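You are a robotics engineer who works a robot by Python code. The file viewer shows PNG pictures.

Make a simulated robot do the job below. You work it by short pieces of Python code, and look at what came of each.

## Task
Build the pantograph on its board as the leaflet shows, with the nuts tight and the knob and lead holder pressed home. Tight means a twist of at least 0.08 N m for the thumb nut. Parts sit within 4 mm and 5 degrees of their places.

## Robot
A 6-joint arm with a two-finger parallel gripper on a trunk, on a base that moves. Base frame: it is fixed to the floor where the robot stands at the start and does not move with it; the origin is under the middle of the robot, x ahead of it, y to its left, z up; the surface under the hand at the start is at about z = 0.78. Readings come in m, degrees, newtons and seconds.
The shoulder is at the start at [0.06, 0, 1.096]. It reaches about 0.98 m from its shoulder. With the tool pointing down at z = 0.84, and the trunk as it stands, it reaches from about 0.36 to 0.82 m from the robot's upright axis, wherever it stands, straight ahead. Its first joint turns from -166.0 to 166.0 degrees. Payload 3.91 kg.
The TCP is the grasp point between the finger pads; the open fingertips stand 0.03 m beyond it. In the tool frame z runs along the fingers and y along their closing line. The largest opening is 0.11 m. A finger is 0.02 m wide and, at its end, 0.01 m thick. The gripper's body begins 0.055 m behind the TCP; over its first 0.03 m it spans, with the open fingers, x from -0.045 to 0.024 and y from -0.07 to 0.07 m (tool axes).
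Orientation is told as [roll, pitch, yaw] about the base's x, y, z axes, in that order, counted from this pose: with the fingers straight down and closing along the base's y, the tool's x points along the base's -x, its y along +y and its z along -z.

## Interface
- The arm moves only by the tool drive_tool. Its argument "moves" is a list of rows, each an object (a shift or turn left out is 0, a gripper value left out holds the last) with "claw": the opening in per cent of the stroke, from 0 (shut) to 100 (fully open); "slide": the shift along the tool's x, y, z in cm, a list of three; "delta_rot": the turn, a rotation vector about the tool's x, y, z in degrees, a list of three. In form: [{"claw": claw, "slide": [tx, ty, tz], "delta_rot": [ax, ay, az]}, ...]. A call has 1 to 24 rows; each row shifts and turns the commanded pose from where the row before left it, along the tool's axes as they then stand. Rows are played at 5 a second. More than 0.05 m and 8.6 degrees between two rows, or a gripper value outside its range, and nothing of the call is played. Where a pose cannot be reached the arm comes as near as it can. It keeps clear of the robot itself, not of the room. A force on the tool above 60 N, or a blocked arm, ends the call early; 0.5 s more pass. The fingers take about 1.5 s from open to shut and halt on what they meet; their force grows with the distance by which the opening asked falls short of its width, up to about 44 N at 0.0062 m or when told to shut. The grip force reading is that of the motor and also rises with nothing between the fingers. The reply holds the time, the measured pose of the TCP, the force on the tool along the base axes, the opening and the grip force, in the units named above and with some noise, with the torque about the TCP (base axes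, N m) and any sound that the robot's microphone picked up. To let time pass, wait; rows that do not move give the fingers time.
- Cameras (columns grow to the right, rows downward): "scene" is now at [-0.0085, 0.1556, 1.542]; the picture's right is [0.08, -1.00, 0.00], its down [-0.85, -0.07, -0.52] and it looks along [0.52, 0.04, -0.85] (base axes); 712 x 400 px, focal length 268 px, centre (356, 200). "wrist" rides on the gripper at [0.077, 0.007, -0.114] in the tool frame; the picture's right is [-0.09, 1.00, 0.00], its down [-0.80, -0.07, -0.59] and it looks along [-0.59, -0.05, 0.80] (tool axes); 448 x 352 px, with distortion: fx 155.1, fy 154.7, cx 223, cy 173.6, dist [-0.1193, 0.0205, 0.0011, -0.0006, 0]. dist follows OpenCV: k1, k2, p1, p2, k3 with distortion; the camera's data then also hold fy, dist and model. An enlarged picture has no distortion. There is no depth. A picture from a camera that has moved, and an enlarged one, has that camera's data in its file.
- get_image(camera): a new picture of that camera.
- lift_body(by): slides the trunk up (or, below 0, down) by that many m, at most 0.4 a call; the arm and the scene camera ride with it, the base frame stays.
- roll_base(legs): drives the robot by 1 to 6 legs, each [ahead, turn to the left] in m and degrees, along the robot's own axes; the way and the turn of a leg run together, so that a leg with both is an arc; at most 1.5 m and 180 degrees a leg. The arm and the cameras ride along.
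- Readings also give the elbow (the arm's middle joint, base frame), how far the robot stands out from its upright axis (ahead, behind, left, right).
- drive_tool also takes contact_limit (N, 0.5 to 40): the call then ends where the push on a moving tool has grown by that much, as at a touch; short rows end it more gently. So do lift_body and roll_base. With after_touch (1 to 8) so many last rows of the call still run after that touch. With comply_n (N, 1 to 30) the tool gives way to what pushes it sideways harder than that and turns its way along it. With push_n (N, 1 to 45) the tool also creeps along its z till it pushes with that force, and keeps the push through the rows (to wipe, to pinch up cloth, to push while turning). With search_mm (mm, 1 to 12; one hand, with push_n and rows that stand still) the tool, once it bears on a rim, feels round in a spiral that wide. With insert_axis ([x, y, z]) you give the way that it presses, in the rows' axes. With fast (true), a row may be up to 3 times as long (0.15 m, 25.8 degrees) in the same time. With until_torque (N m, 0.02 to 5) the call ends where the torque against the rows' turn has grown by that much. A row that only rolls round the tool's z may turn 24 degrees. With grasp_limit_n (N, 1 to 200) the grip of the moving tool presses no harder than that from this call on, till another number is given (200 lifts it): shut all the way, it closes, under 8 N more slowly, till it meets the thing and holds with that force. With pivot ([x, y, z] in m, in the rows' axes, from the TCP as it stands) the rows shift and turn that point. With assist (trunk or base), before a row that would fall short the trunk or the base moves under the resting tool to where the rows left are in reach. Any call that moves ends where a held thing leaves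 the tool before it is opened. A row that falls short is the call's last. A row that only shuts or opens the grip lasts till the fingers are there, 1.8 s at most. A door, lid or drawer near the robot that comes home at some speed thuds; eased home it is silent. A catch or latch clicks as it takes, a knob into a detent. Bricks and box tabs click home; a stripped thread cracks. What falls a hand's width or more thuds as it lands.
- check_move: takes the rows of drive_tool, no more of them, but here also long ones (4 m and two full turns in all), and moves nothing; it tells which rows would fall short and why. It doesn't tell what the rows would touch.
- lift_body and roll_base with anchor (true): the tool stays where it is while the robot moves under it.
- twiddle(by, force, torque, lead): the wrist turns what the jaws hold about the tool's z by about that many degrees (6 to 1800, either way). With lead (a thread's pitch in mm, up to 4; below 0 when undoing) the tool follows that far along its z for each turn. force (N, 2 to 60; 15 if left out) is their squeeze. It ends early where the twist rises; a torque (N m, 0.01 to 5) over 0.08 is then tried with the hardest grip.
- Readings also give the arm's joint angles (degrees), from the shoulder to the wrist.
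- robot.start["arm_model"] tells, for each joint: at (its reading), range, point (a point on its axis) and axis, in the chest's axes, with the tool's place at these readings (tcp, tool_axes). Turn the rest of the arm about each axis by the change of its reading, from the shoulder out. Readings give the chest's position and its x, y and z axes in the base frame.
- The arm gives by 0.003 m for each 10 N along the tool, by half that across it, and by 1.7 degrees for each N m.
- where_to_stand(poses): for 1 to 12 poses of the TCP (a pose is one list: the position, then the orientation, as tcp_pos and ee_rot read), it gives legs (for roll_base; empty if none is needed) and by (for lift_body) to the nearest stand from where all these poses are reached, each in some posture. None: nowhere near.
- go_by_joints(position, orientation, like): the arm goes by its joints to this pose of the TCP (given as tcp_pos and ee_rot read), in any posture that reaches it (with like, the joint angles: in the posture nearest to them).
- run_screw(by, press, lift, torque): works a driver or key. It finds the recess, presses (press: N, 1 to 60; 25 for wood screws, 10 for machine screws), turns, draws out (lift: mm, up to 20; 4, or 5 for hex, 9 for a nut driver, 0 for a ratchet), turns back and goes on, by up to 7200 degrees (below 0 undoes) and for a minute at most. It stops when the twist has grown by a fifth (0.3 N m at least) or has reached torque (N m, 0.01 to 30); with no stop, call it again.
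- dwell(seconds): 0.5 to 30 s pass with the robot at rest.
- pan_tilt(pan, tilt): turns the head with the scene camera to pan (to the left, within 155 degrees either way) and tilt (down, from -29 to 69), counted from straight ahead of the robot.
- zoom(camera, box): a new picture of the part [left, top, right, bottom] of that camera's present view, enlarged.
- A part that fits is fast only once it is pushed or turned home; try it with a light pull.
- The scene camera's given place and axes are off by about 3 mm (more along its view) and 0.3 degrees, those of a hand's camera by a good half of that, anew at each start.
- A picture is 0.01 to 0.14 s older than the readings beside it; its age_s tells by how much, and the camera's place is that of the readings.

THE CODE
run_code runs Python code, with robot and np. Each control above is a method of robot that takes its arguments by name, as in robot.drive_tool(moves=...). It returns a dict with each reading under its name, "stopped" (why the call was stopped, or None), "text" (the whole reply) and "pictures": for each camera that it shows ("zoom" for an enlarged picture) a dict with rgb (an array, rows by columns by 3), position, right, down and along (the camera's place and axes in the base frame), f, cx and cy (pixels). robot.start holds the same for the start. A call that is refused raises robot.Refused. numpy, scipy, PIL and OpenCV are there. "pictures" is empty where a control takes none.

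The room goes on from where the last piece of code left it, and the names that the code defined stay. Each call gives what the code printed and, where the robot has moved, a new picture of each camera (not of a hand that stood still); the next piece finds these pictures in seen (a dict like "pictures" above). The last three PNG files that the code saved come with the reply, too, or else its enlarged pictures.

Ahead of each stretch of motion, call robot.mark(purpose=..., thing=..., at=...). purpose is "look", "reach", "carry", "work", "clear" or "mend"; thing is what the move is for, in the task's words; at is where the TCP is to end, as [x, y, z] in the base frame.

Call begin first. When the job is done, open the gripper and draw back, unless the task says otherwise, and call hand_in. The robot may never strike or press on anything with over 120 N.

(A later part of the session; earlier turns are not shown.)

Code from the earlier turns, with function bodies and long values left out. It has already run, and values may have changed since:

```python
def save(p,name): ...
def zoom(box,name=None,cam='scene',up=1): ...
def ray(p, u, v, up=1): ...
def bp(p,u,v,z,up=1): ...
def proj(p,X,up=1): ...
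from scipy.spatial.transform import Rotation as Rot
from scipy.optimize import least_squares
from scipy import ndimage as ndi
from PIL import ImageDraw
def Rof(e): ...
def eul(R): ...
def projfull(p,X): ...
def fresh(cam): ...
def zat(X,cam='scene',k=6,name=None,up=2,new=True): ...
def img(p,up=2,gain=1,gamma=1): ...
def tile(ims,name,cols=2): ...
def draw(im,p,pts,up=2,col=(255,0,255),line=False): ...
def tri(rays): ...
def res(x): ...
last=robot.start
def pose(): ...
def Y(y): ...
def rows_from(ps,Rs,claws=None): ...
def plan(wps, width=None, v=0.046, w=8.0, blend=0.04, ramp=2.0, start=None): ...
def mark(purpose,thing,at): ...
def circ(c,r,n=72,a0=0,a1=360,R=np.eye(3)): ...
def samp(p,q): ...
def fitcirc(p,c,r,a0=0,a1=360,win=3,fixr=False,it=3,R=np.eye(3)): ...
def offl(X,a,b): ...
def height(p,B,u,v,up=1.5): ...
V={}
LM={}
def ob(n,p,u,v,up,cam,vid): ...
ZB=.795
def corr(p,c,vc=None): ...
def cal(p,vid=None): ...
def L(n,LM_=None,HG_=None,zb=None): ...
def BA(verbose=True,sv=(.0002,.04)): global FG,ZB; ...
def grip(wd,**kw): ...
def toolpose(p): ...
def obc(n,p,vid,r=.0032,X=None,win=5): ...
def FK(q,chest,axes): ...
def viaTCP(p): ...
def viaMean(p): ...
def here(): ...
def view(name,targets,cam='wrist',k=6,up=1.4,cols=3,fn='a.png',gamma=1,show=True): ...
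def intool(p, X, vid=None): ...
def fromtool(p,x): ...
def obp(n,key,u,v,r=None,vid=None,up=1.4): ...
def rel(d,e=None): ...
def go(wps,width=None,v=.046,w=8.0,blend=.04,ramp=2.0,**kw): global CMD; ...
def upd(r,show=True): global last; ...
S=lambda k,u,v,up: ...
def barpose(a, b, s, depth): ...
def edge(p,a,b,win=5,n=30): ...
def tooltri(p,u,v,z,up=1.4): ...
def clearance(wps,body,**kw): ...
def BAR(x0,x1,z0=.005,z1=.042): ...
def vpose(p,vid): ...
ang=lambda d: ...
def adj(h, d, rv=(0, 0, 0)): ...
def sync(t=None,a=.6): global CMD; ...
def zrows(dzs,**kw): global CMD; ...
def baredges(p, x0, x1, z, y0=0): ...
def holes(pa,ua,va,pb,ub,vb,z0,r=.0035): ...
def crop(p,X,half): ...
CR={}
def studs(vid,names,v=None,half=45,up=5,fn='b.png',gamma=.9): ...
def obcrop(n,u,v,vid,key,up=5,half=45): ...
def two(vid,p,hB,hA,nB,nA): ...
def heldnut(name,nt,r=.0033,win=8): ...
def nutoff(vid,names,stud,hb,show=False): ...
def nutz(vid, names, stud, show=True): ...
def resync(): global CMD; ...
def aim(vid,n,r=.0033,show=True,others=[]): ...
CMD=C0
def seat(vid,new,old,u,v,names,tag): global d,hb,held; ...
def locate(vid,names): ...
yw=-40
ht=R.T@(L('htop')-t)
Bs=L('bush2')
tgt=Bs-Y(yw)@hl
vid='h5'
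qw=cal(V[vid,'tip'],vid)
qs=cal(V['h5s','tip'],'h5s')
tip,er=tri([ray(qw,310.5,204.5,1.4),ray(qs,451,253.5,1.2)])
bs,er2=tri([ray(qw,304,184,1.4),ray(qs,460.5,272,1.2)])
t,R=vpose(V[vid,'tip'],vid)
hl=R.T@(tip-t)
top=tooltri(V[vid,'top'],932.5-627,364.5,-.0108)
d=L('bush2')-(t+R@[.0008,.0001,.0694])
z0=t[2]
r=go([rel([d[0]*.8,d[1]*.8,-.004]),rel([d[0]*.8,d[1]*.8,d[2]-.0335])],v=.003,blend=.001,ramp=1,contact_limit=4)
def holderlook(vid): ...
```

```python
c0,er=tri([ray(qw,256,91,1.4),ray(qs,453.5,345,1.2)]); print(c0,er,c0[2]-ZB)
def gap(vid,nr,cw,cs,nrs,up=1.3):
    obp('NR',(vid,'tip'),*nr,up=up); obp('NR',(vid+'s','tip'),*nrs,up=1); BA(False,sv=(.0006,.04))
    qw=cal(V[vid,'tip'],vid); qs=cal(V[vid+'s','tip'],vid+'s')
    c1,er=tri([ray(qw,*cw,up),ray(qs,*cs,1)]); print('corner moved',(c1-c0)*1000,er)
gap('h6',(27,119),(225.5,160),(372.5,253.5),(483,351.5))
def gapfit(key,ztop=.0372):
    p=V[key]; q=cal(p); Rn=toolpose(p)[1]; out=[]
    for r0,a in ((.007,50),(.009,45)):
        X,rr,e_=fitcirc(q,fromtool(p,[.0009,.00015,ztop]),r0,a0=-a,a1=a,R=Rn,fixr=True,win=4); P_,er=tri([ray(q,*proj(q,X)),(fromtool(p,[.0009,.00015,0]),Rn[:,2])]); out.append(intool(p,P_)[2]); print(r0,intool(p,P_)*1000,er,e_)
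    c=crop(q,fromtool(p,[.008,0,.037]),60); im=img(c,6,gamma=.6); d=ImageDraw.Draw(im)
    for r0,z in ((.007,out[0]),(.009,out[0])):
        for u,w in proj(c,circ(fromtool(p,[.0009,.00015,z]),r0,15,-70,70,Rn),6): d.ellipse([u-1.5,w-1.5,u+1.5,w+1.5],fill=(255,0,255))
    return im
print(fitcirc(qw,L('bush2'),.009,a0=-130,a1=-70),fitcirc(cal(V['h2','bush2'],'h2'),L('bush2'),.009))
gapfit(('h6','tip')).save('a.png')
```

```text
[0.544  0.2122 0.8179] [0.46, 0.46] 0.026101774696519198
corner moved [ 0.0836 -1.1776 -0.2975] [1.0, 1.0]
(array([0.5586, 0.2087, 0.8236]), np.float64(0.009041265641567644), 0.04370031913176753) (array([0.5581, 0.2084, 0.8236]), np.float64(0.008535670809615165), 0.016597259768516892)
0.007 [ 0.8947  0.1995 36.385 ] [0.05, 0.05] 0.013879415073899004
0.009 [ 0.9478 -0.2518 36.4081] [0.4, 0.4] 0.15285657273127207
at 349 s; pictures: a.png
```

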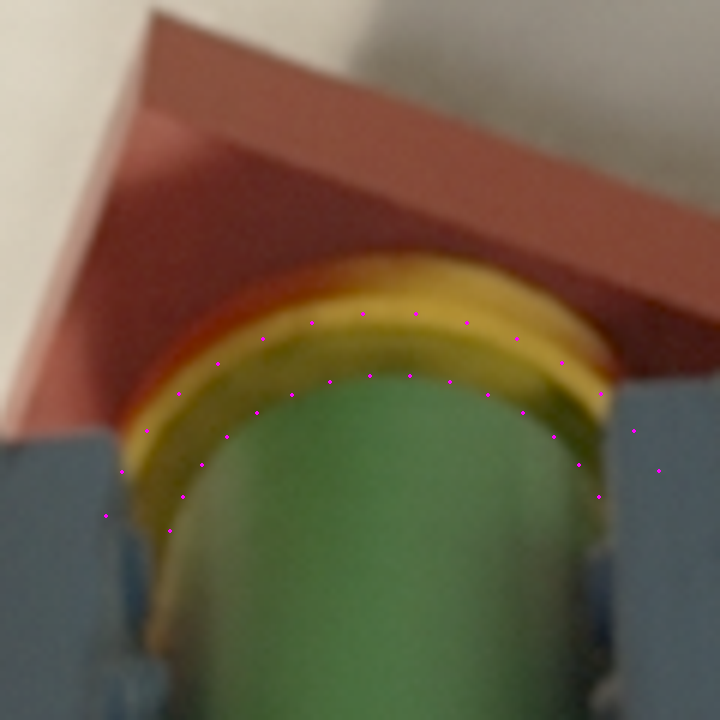

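```python
r=zrows([2,2,2,0,0])
holderlook('h7'); gapfit(('h7','tip')).save('a.png')
```

```text
t 350.1 tcp [0.5577, 0.2079, 0.8606] rot [0.1, 0.2, -40.0] F [-1.5, -0.9, 17.9] T [-0.03, 0.06, -0.02] w 0.0127 g 31.6 stop None {'mean force': [-0.95, -0.33, 17.12]}
   est [0.5577 0.2063 0.8602]
down 39.984117281655294
0.007 [ 0.8952  0.1943 36.319 ] [0.04, 0.04] 0.01314446078933118
0.009 [ 0.9545 -0.3031 36.3449] [0.46, 0.46] 0.13981637171683747
at 350 s; pictures: scene, wrist, b.png, a.png
```

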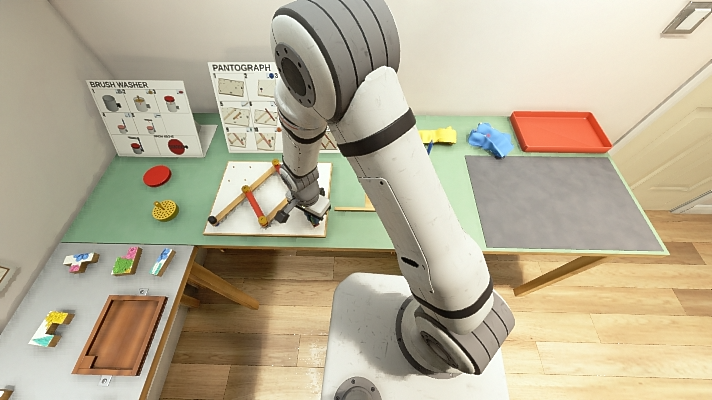

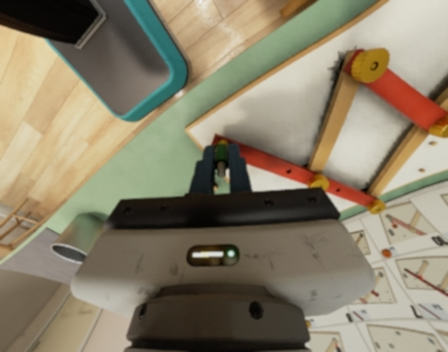

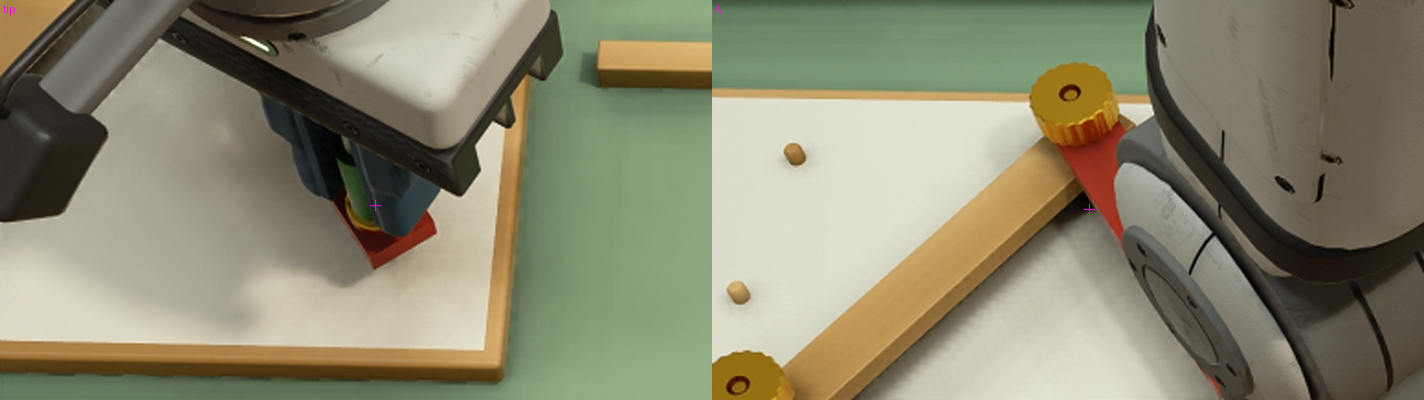

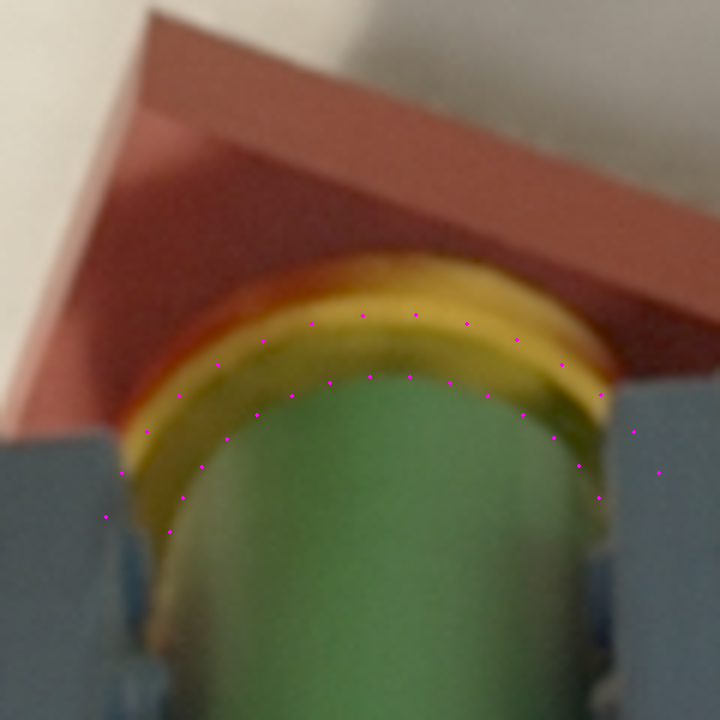

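```python
r=zrows([-3,-3,-1.3,-1.2,0,0,0])
holderlook('h8'); gapfit(('h8','tip')).save('a.png')
```

```text
t 351.6 tcp [0.5584, 0.207, 0.8625] rot [0.0, 0.2, -40.0] F [-0.3, 0.1, 0.6] T [0.0, 0.01, -0.01] w 0.0127 g 32.0 stop None {'mean force': [0.17, 0.23, 0.07]}
   est [0.5584 0.2064 0.8625]
down 37.656965091467434
0.007 [ 0.8955  0.1922 36.3342] [0.04, 0.04] 0.01929160704789057
0.009 [ 0.949  -0.2611 36.9263] [0.41, 0.41] 0.11769237169369262
at 352 s; pictures: scene, wrist, b.png, a.png
```

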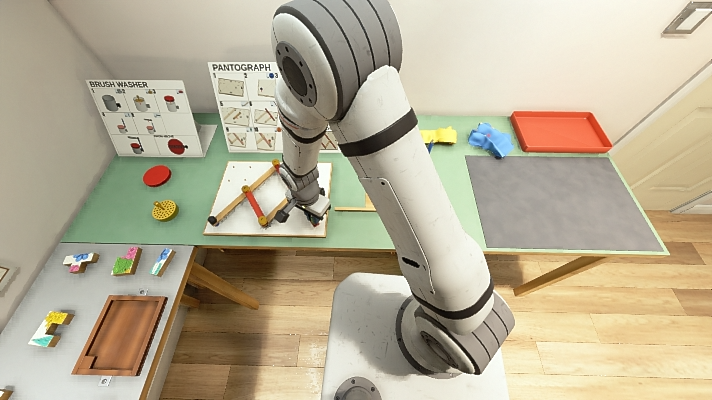

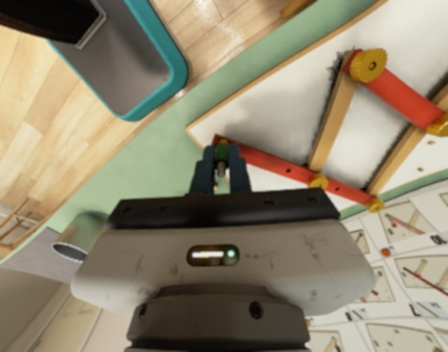

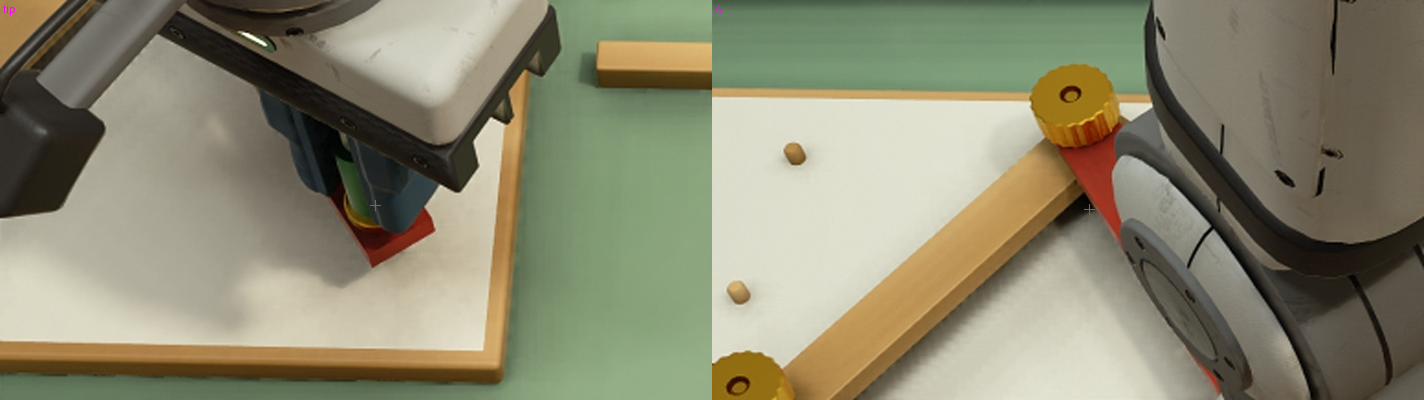

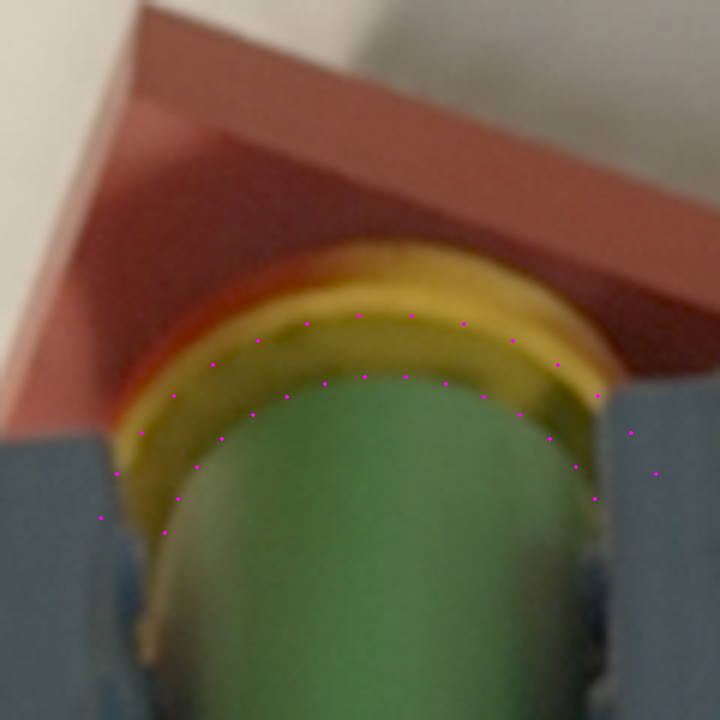

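```python
r=zrows([-1.5,-1.5,0,0,0])
holderlook('h9'); gapfit(('h9','tip')).save('a.png')
```

```text
t 352.7 tcp [0.5587, 0.2076, 0.866] rot [0.0, 0.2, -40.0] F [0.2, 0.1, -0.5] T [-0.01, 0.02, -0.04] w 0.0127 g 32.0 stop None {'mean force': [0.02, 0.06, 0.12]}
   est [0.5585 0.2065 0.8665]
down 33.619004146351436
0.007 [ 0.8989  0.1599 36.4682] [0.01, 0.01] 0.016307644249017095
0.009 [ 0.8866  0.2778 34.8022] [0.13, 0.13] 0.10789402993829889
at 353 s; pictures: scene, wrist, b.png, a.png
```

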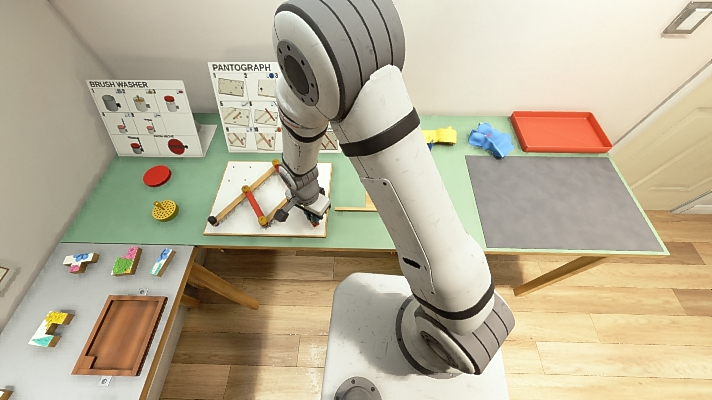

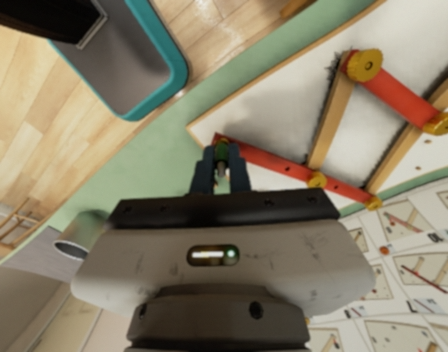

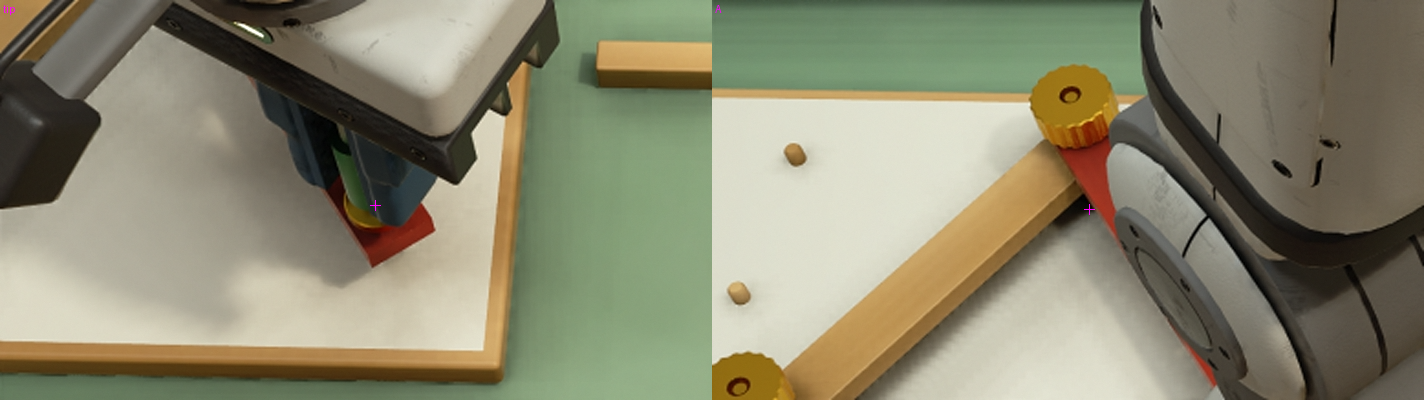

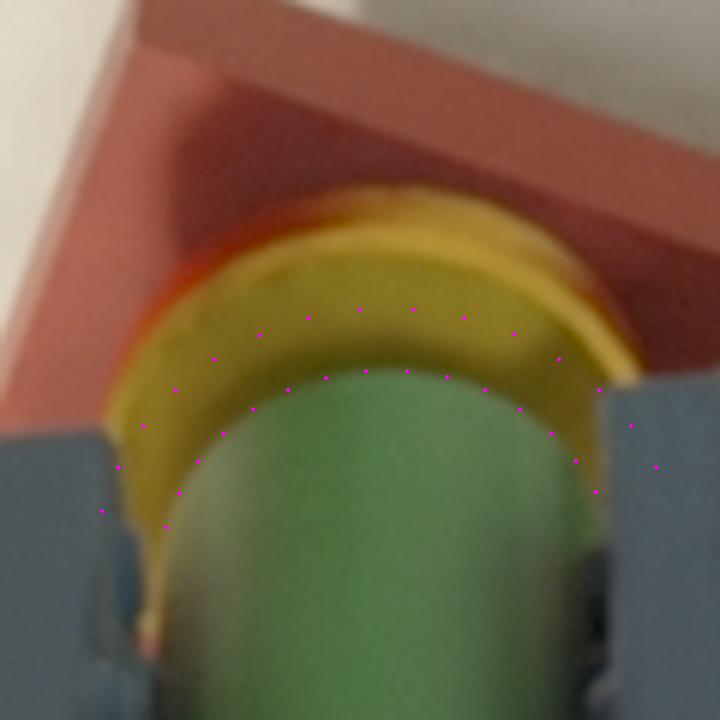

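```python
def track(pa,pb,X,half=14,off=(0,0)):
    ua,va=proj(cal(pa),X)+off; ub,vb=ua-pa['cx']+pb['cx'],va-pa['cy']+pb['cy']
    gy,gx=np.mgrid[-half:half+1,-half:half+1]; G=np.stack([gx,gy],-1).astype(float); A=samp(pa,G+[ua,va]); A=A/A.mean((0,1))
    def f(x):
        B=samp(pb,G+[ub+x[0],vb+x[1]]); return (B/B.mean((0,1))-A).ravel()
    best=min((least_squares(f,[a,b],diff_step=.05) for a in(-2.1,2.1) for b in(-2.1,2.1)),key=lambda s:s.cost); return np.round(best.x,2)
pa=V['h6s','A']; peg=bp(cal(pa),1+794-713,154,ZB); nA=bp(cal(pa),1070-712,94,ZB+.039); nM=bp(cal(pa),738-712,380,ZB+.039)
pt=V['h6s','tip']; cr=bp(cal(pt),374,266,ZB+.02); nr=L('NR'); fg=bp(cal(pt),460,190,ZB+.12)
for k in ('h5s','h7s','h8s','h9s'):
    s=''
    if (k,'A') in V: s='peg %s nutA %s nutM %s'%tuple(track(pa,V[k,'A'],X) for X in(peg,nA,nM))
    print(k,s,'NR',track(pt,V[k,'tip'],nr),'bar corner',track(pt,V[k,'tip'],cr,8))
for k in ('h6','h7','h8','h9'):
    p=V[k,'tip']; Rn=toolpose(p)[1]; z={'h6':.0372,'h7':.0372,'h8':.038,'h9':.0417}[k]
    X,rr,e_=fitcirc(cal(p),fromtool(p,[.0005,0,z]),.00854,a0=-55,a1=35,R=Rn,fixr=True,win=2)
    Xg,_,eg=fitcirc(cal(p),fromtool(p,[.0005,0,.0372]),.007,a0=-55,a1=55,R=Rn,fixr=True,win=2)
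    print(k,'bush',intool(p,X)*1000,round(e_,3),'green',intool(p,Xg)*1000,'NR px',track(V['h6','tip'],p,bp(cal(V['h6','tip']),30,119,ZB,1.3),12))
tile([img(crop(cal(V[k,'tip']),Bs,55),4) for k in('h5s','h6s','h8s','h9s')],'a.png',4)
```

```text
h5s  NR [47.42  9.64] bar corner [-1.65  1.84]
h7s peg [-1.38 -0.18] nutA [-1.27 -0.8 ] nutM [-1.85 -0.89] NR [-1.1  -0.76] bar corner [-1.43 -0.56]
h8s peg [-1.45 -0.73] nutA [-0.86  0.32] nutM [-1.48 -0.65] NR [0.1  0.09] bar corner [-1.34 -2.41]
h9s peg [-0.    0.03] nutA [0.09 1.12] nutM [0.02 0.25] NR [0.06 0.07] bar corner [-1.37 -2.41]
h6 bush [ 0.7087  0.0003 37.2   ] 0.028 green [ 0.4548  0.2012 37.2   ] NR px [-0. -0.]
h7 bush [ 0.7026 -0.0585 37.2   ] 0.025 green [ 0.448   0.1848 37.2   ] NR px [-0.53  0.21]
h8 bush [ 0.709  -0.0975 38.    ] 0.018 green [ 0.4603  0.1566 37.2   ] NR px [-0.59 -4.96]
h9 bush [ 1.0433 -0.7272 41.7   ] 0.096 green [ 0.5182  0.133  37.2   ] NR px [  2.5 -11.8]
at 353 s; pictures: a.png
```

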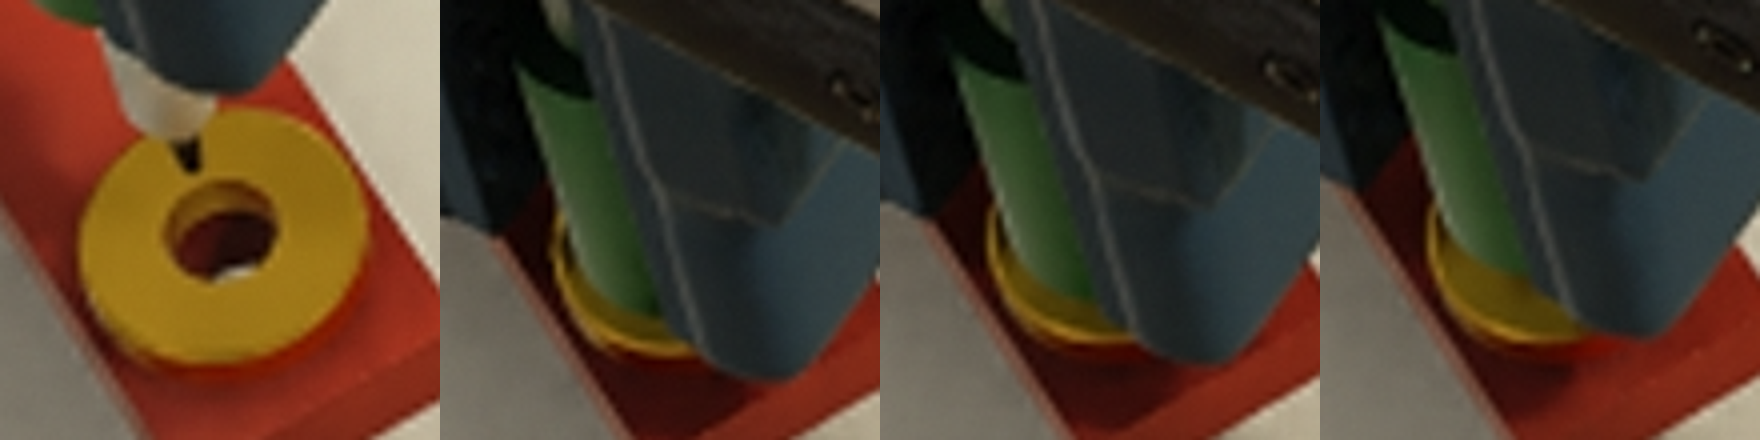

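```python
mark('mend','lead holder',here()[0]+[0,0,.029])
r=go([rel([0,0,.029])],v=.008,ramp=1)
t,R=here(); vid='h10'
view(vid,{'tip':t+R@[0,0,.05]},k=6); view(vid+'s',{'tip':Bs+[0,0,.01]},cam='scene',k=12,up=1.2,fn='b.png')
```

```text
t 354.1 tcp [0.5577, 0.2071, 0.8958] rot [0.1, 0.2, -40.0] F [0.6, 0.4, -0.1] T [0.0, -0.02, 0.0] w 0.0127 g 31.6 stop None {}
   est [0.5581 0.2068 0.8953] [  0.0269   0.1431 -39.8768] err mm [-0.3 -0.5  1.1]
at 354 s; pictures: scene, wrist, a.png, b.png
```

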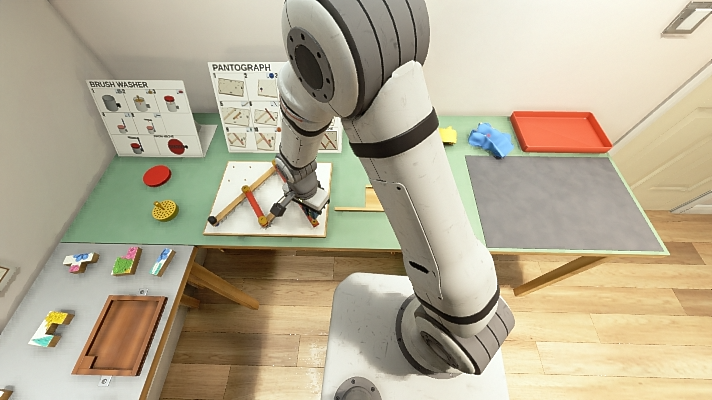

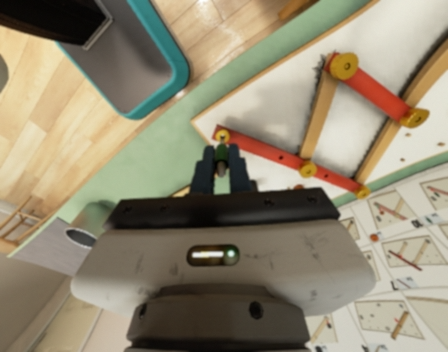

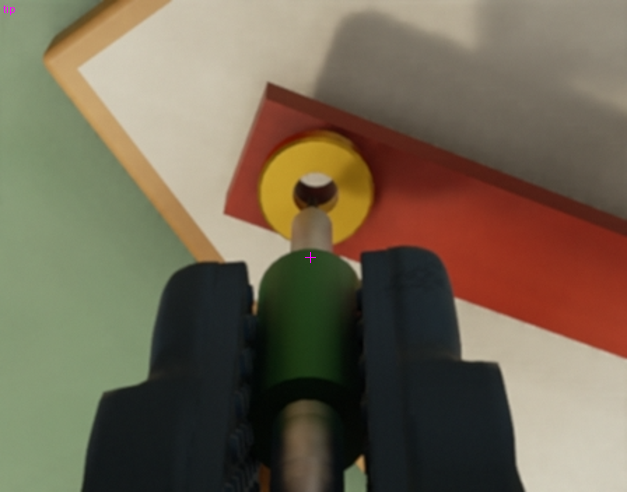

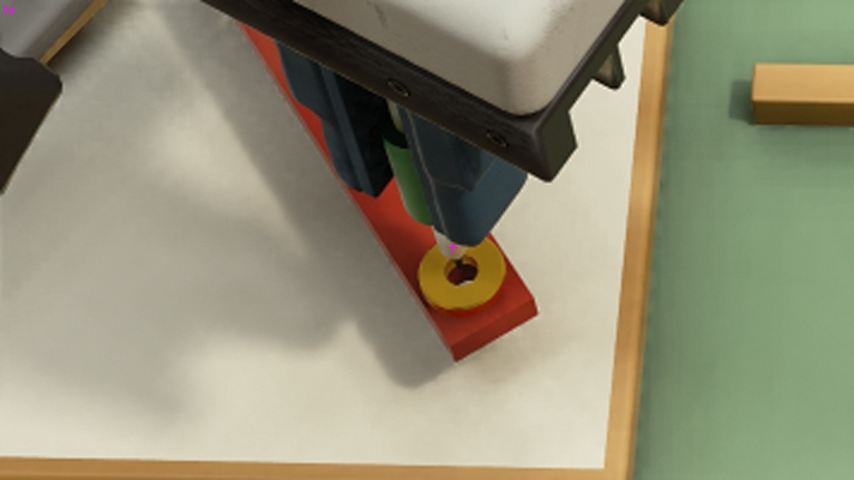

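```python
LM['bush3']=list(LM['bush2'])
obp('bush3',(vid,'tip'),316,192.5,.0035); obp('NR',(vid,'tip'),76.5,68.5)
obp('bush3',('h10s','tip'),462,270.5,up=1.2); obp('NR',('h10s','tip'),604,468.5,up=1.2); BA(False,sv=(.0006,.04))
t,R=vpose(V[vid,'tip'],vid); d=L('bush3')-(t+R@[.0005,.00015,.0372]); print(d*1000,(L('bush3')-L('E'))*1000); z0=t[2]
mark('mend','lead holder',t+d)
r=go([rel([d[0],d[1],-.004]),rel([d[0],d[1],d[2]+.003])],v=.005,blend=.001,ramp=1,contact_limit=4)
def bushrel(k):
    t,R=here(); view(k,{'tip':t+R@[0,0,.045],'NR':L('NR')},k=6,show=False); p=V[k,'tip']; Rn=toolpose(p)[1]
    z=intool(p,L('bush3'))[2]
    X,rr,e_=fitcirc(cal(p),fromtool(p,[.0005,0,z]),.00854,a0=-60,a1=60,R=Rn,fixr=True,win=3)
    print(k,'bush in tool',intool(p,X)*1000,round(e_,3))
    c=crop(cal(p),fromtool(p,[.008,0,.037]),60); im=img(c,5,gamma=.6); dr=ImageDraw.Draw(im)
    for r0,zz in ((.007,.0372),(.00854,z)):
        for u,w in proj(c,circ(fromtool(p,[.0005,.00015,zz]),r0,15,-70,70,Rn),5): dr.ellipse([u-1.5,w-1.5,u+1.5,w+1.5],fill=(255,0,255))
    view(k+'s',{'tip':Bs+[0,0,-.005],'A':L('A')+[-.03,0,.02]},cam='scene',k=11,show=False)
    tile([im,img(crop(cal(V[k+'s','tip']),Bs,60),5)],'a.png')
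bushrel('h11')
```

```text
bush3 [0.5584 0.2075 0.8236] d 7.03 e 0.04
[  0.5018   0.3272 -34.2363] [ 0.0166 -1.0444 31.6768]
t 356.0 tcp [0.5595, 0.2069, 0.8625] rot [0.0, 0.2, -40.0] F [-0.4, 0.3, -0.5] T [-0.03, 0.02, -0.01] w 0.0127 g 32.1 stop None {}
   est [0.5601 0.2063 0.8624] [  0.0159   0.107  -39.8805] err mm [ 1.2 -1.3 -0.6]
h11 bush in tool [ 1.4771  0.1446 38.8735] 0.099
at 356 s; pictures: scene, wrist, a.png
```

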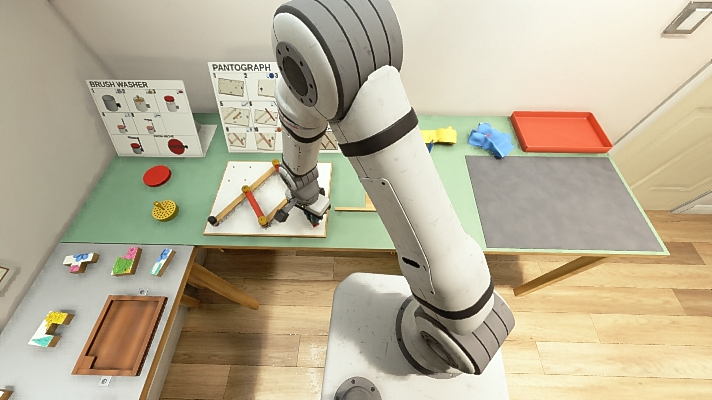

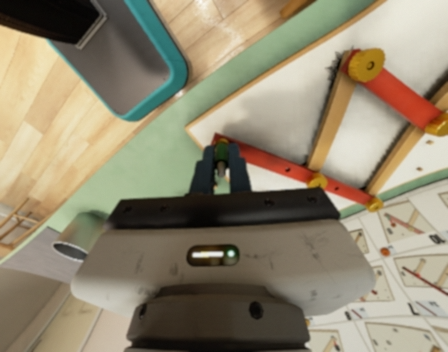

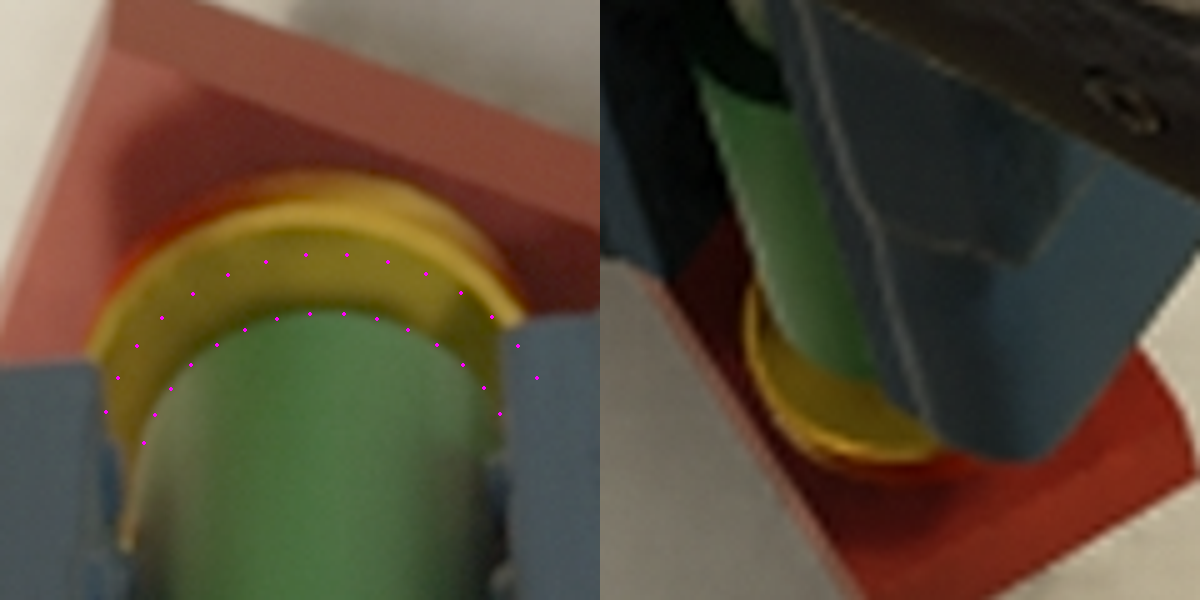

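```python
def rel3(k,zb,dbg=False):
    p=V[k,'tip']; q=cal(p); Rn=toolpose(p)[1]
    Xg,_,eg=fitcirc(q,fromtool(p,[.0005,.00015,.0372]),.007,a0=-55,a1=55,R=Rn,fixr=True,win=2)
    Xb,_,eb=fitcirc(q,fromtool(p,zb),.00854,a0=-55,a1=50,R=Rn,fixr=True,win=1.5,it=2)
    s=cal(V[k+'s','tip']); nr=proj(s,L('NR'))
    return q,s,Xg,Xb,eg,eb
ims=[]
for k,zb in (('h6',[.0007,0,.0372]),('h8',[.0007,0,.038]),('h9',[.0007,-.0002,.0417]),('h11',[.0015,.0001,.0389])):
    q,s,Xg,Xb,eg,eb=rel3(k,zb); c=crop(s,Bs,45); CR[k]=(q,c,Xg,Xb); ims.append(img(c,10,gamma=.6))
    print(k,(Xb-Xg)*1000,eg,eb)
tile([i.crop((0,100,800,800)) for i in ims],'a.png',2)
```

```text
h6 [-0.3358 -0.0216  0.0004] 0.013603367180440973 0.0248674640588904
h8 [-0.3665 -0.0607 -0.7993] 0.01510829926437518 0.022943149036102284
h9 [-0.7971 -0.1985 -4.4994] 0.01723653254657309 0.0935767429878478
h11 [-1.1719  0.3469 -1.698 ] 0.013121295617103623 0.03742138214605362
at 356 s; pictures: a.png
```

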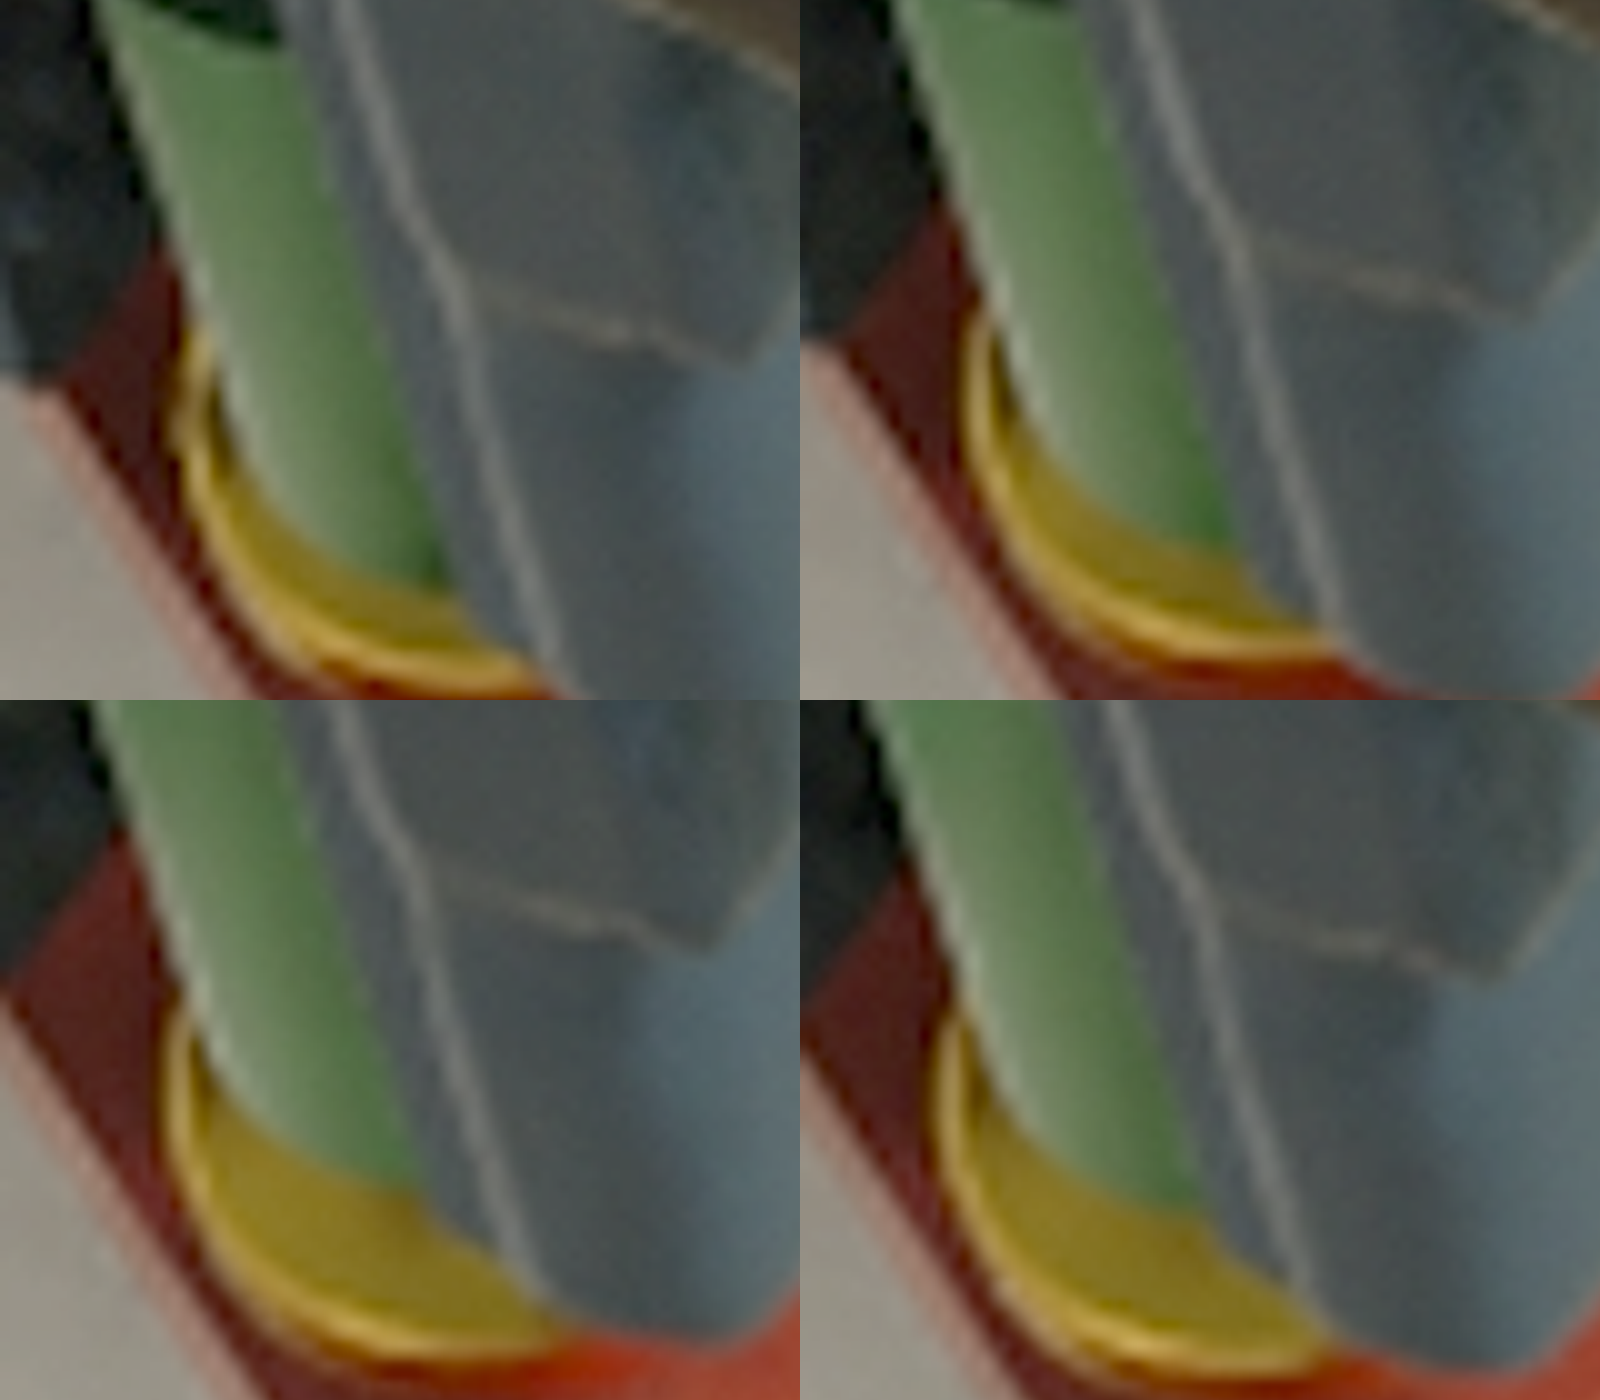

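```python
rows=[{'slide':[0.02,-0.04,0.1]}]+[{'slide':[0,0,.1]}]*4+[{'slide':[0,0,.2]}]*3+[{'slide':[0,0,0]}]*3
r=upd(robot.drive_tool(moves=rows)); CMD[:3]+=Rof(CMD[3:])@np.sum([x['slide'] for x in rows],0)/100
print(here()[0]); bushrel('h12')
```

```text
t 358.3 tcp [0.5585, 0.2088, 0.8605] rot [0.1, 0.2, -40.0] F [-1.6, 0.0, 19.0] T [-0.04, 0.05, -0.02] w 0.0125 g 31.0 stop None {'mean force': [-1.19, -1.11, 19.68]}
[0.5588 0.2072 0.8607]
h12 bush in tool [ 0.9756 -0.2511 37.1503] 0.049
at 358 s; pictures: scene, wrist, a.png
```

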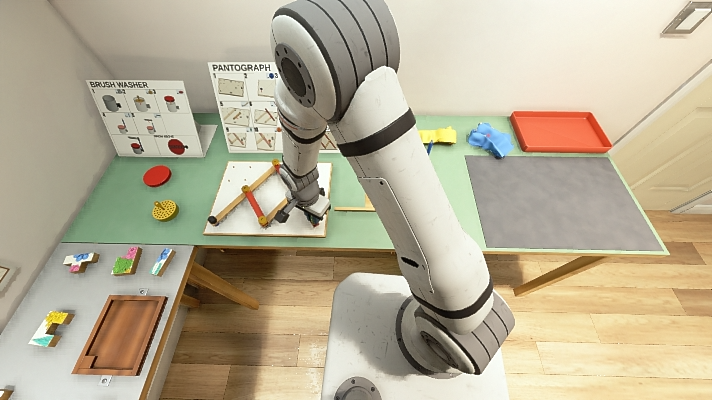

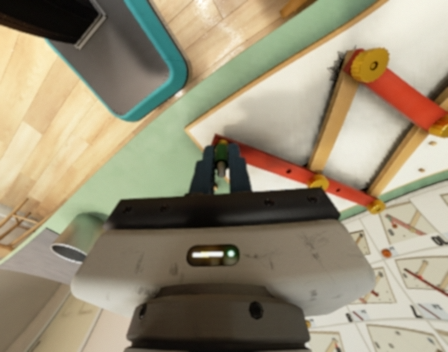

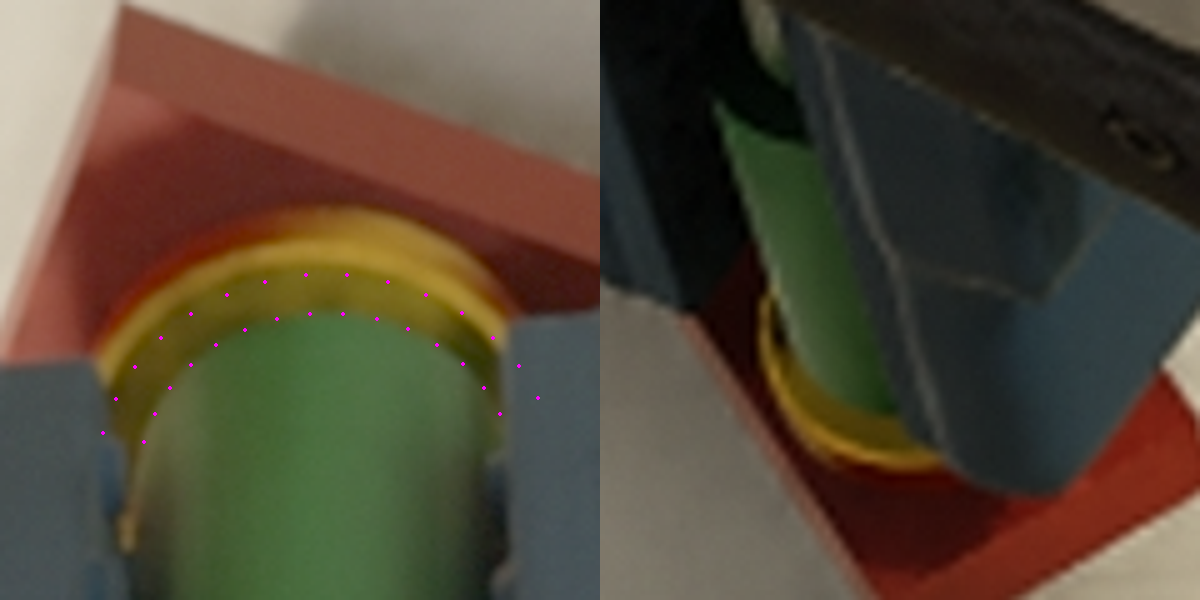

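```python
def track(pa,pb,X,half=14,rng=5):
    ua,va=proj(cal(pa),X); ub,vb=ua-pa['cx']+pb['cx'],va-pa['cy']+pb['cy']
    sm=lambda p:{'rgb':ndi.gaussian_filter(np.asarray(p['rgb']).astype(float),(1,1,0))}
    a_,b_=sm(pa),sm(pb); gy,gx=np.mgrid[-half:half+1,-half:half+1]; G=np.stack([gx,gy],-1).astype(float); A=samp(a_,G+[ua,va]); A=A/A.mean((0,1))
    def f(x):
        B=samp(b_,G+[ub+x[0]-100,vb+x[1]-100]); return (B/B.mean((0,1))-A).ravel()
    return np.round(least_squares(f,[100.,100.],diff_step=.002).x-100,2)
pa=V['h9s','A']; pt=V['h9s','tip']
for k in ('h6s','h7s','h8s','h11s','h12s'):
    pg=track(pa,V[k,'A'],peg); print(k,'peg',pg,'nutA',track(pa,V[k,'A'],nA)-pg,'nutM',track(pa,V[k,'A'],nM)-pg,'bar corner',track(pt,V[k,'tip'],cr,8)-track(pt,V[k,'tip'],nr))
print('px per mm up at A',proj(cal(pa),nA+[0,0,.001])-proj(cal(pa),nA),'at E',proj(cal(pt),cr+[0,0,.001])-proj(cal(pt),cr))
view('h12',{'T':L('T')+[0,0,.02],'B':L('B')+[0,0,.02],'A':L('A')+[0,0,.02]},k=6)
```

```text
h6s peg [ 0.   -0.03] nutA [-0.11 -1.15] nutM [-0.   -0.31] bar corner [1.43 2.66]
h7s peg [-1.38 -0.25] nutA [ 0.   -1.62] nutM [-0.4  -0.93] bar corner [1.14 2.89]
h8s peg [-1.46 -0.73] nutA [0.55 0.05] nutM [-0.21 -0.13] bar corner [-0.04  0.02]
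h11s peg [ 0.06 -0.04] nutA [0.02 0.03] nutM [0.04 0.02] bar corner [-2.32  0.97]
h12s peg [0.19 0.48] nutA [-1.09 -1.74] nutM [-0.48 -1.03] bar corner [0.73 2.56]
px per mm up at A [-0.8426 -2.0607] at E [-0.5056 -1.5738]
at 358 s; pictures: a.png
```

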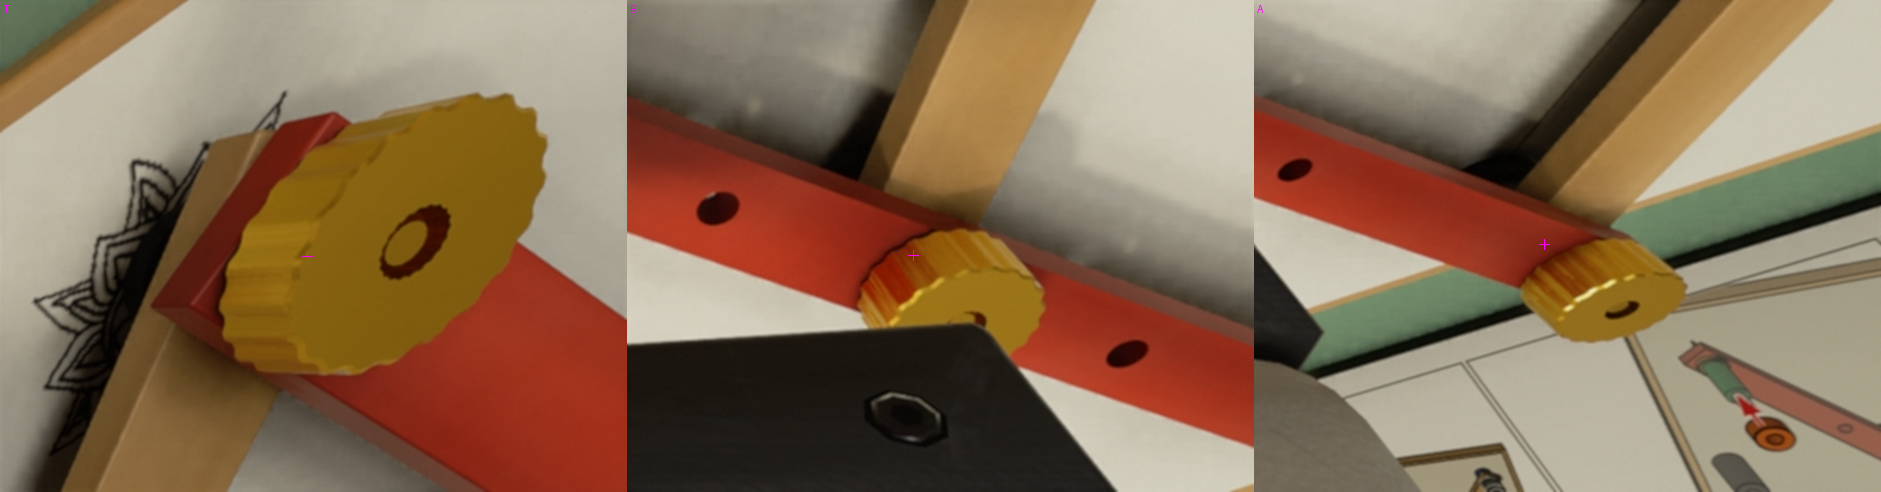

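```python
yawb=ang(L('sB2')-L('bush3')); yawb=ang(L('A')-L('bush3')); print(yawb)
ep=np.array([65,0,yawb]); Rp=Rof(ep); u_=np.array([-np.sin(np.radians(yawb)),np.cos(np.radians(yawb)),0]); E0=np.r_[L('bush3')[:2],ZB]
c1=E0-.0099*u_+[0,0,.020]; pinch=c1-.025*Rp[:,2]+.032*Rp[:,1]; pre=pinch-.016*Rp[:,2]; print(Rp,pinch,pre)
st=np.r_[E0[:2],.861,0,0,-40]
wps=[(E0-.010*u_+[0,0,.082],[14,0,0]),(E0-.028*u_+[0,0,.076],[45,0,yawb]),(pre,ep)]
rows=plan(wps+[(pinch,ep)],start=st,w=5,blend=.01); print(len(rows))
print(robot.check_move(moves=plan(wps+[(pinch,ep)],start=st,w=8,blend=.01))['text'])
def IK(p,R,q0):
    idx=[0,1,3,4,5,6]
    def f(x):
        q=np.zeros(7);q[idx]=x; t,Q=FK(q,last['chest position'],last['chest axes']); return np.r_[(t-p)*1000,Rot.from_matrix(Q@R.T).as_rotvec(degrees=True)*3]
    q=np.zeros(7); q[idx]=least_squares(f,np.array(q0)[idx]).x; return q
q=last['joint angles']; p_=st[:3].copy(); R_=Rof(st[3:])
OBJ=np.r_[circ(E0+[0,0,.0815],.004,12),circ(E0+[0,0,.066],.007,12),[E0+a*u_+b*np.cross(u_,[0,0,1])+[0,0,z] for a in(-.01,.01) for b in np.linspace(-.012,.05,10) for z in(.02,.028)]]
for i,row in enumerate(rows):
    p_=p_+R_@np.array(row['slide'])/100; R_=R_@Rot.from_rotvec(np.radians(row['delta_rot'])).as_matrix(); q=IK(p_,R_,q)
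    o=(OBJ-p_)@R_; dd=np.linalg.norm(np.stack([np.maximum(abs(o[:,0])-.01,0),np.maximum(np.maximum(.035-abs(o[:,1]),abs(o[:,1])-.05),0),np.maximum(o[:,2]-.03,0)],1),axis=1).min()
    low=min((p_+R_@x)[2] for x in([0,-.045,.03],[0,-.07,-.055]))-ZB
    if i%2==0 or i==len(rows)-1: print(i,np.round(q,0),'finger gap %.1f low %.1f'%(dd*1000,low*1000))
```

```text
23.67116201534525
[[-0.9159 -0.1697 -0.3639]
 [-0.4015  0.3871  0.8301]
 [ 0.      0.9063 -0.4226]] [0.5658 0.1905 0.8514] [0.5716 0.1772 0.8582]
23
every row is in reach
0 [-48.  35.   0. 125.   1.  20.  71.] finger gap 12.0 low 39.2
2 [-47.  34.   0. 127.   5.  17.  58.] finger gap 16.1 low 39.6
4 [-46.  33.   0. 128.  16.  14.  37.] finger gap 21.6 low 40.2
6 [-44.  33.   0. 129.  33.  14.  10.] finger gap 24.2 low 40.4
8 [-41.  33.   0. 130.  52.  16. -19.] finger gap 22.3 low 39.1
10 [-37.  34.   0. 130.  64.  21. -42.] finger gap 19.0 low 36.4
12 [-33.  35.   0. 129.  68.  29. -56.] finger gap 15.4 low 32.4
14 [-29.  38.   0. 127.  69.  37. -65.] finger gap 12.0 low 27.8
16 [-26.  42.   0. 124.  67.  47. -71.] finger gap 9.2 low 23.3
18 [-23.  46.   0. 121.  65.  56. -75.] finger gap 7.2 low 18.8
20 [-20.  52.   0. 118.  66.  65. -79.] finger gap 5.9 low 13.8
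22 [-21.  54.   0. 117.  69.  68. -81.] finger gap 3.0 low 6.1
at 358 s; pictures: scene, wrist
```

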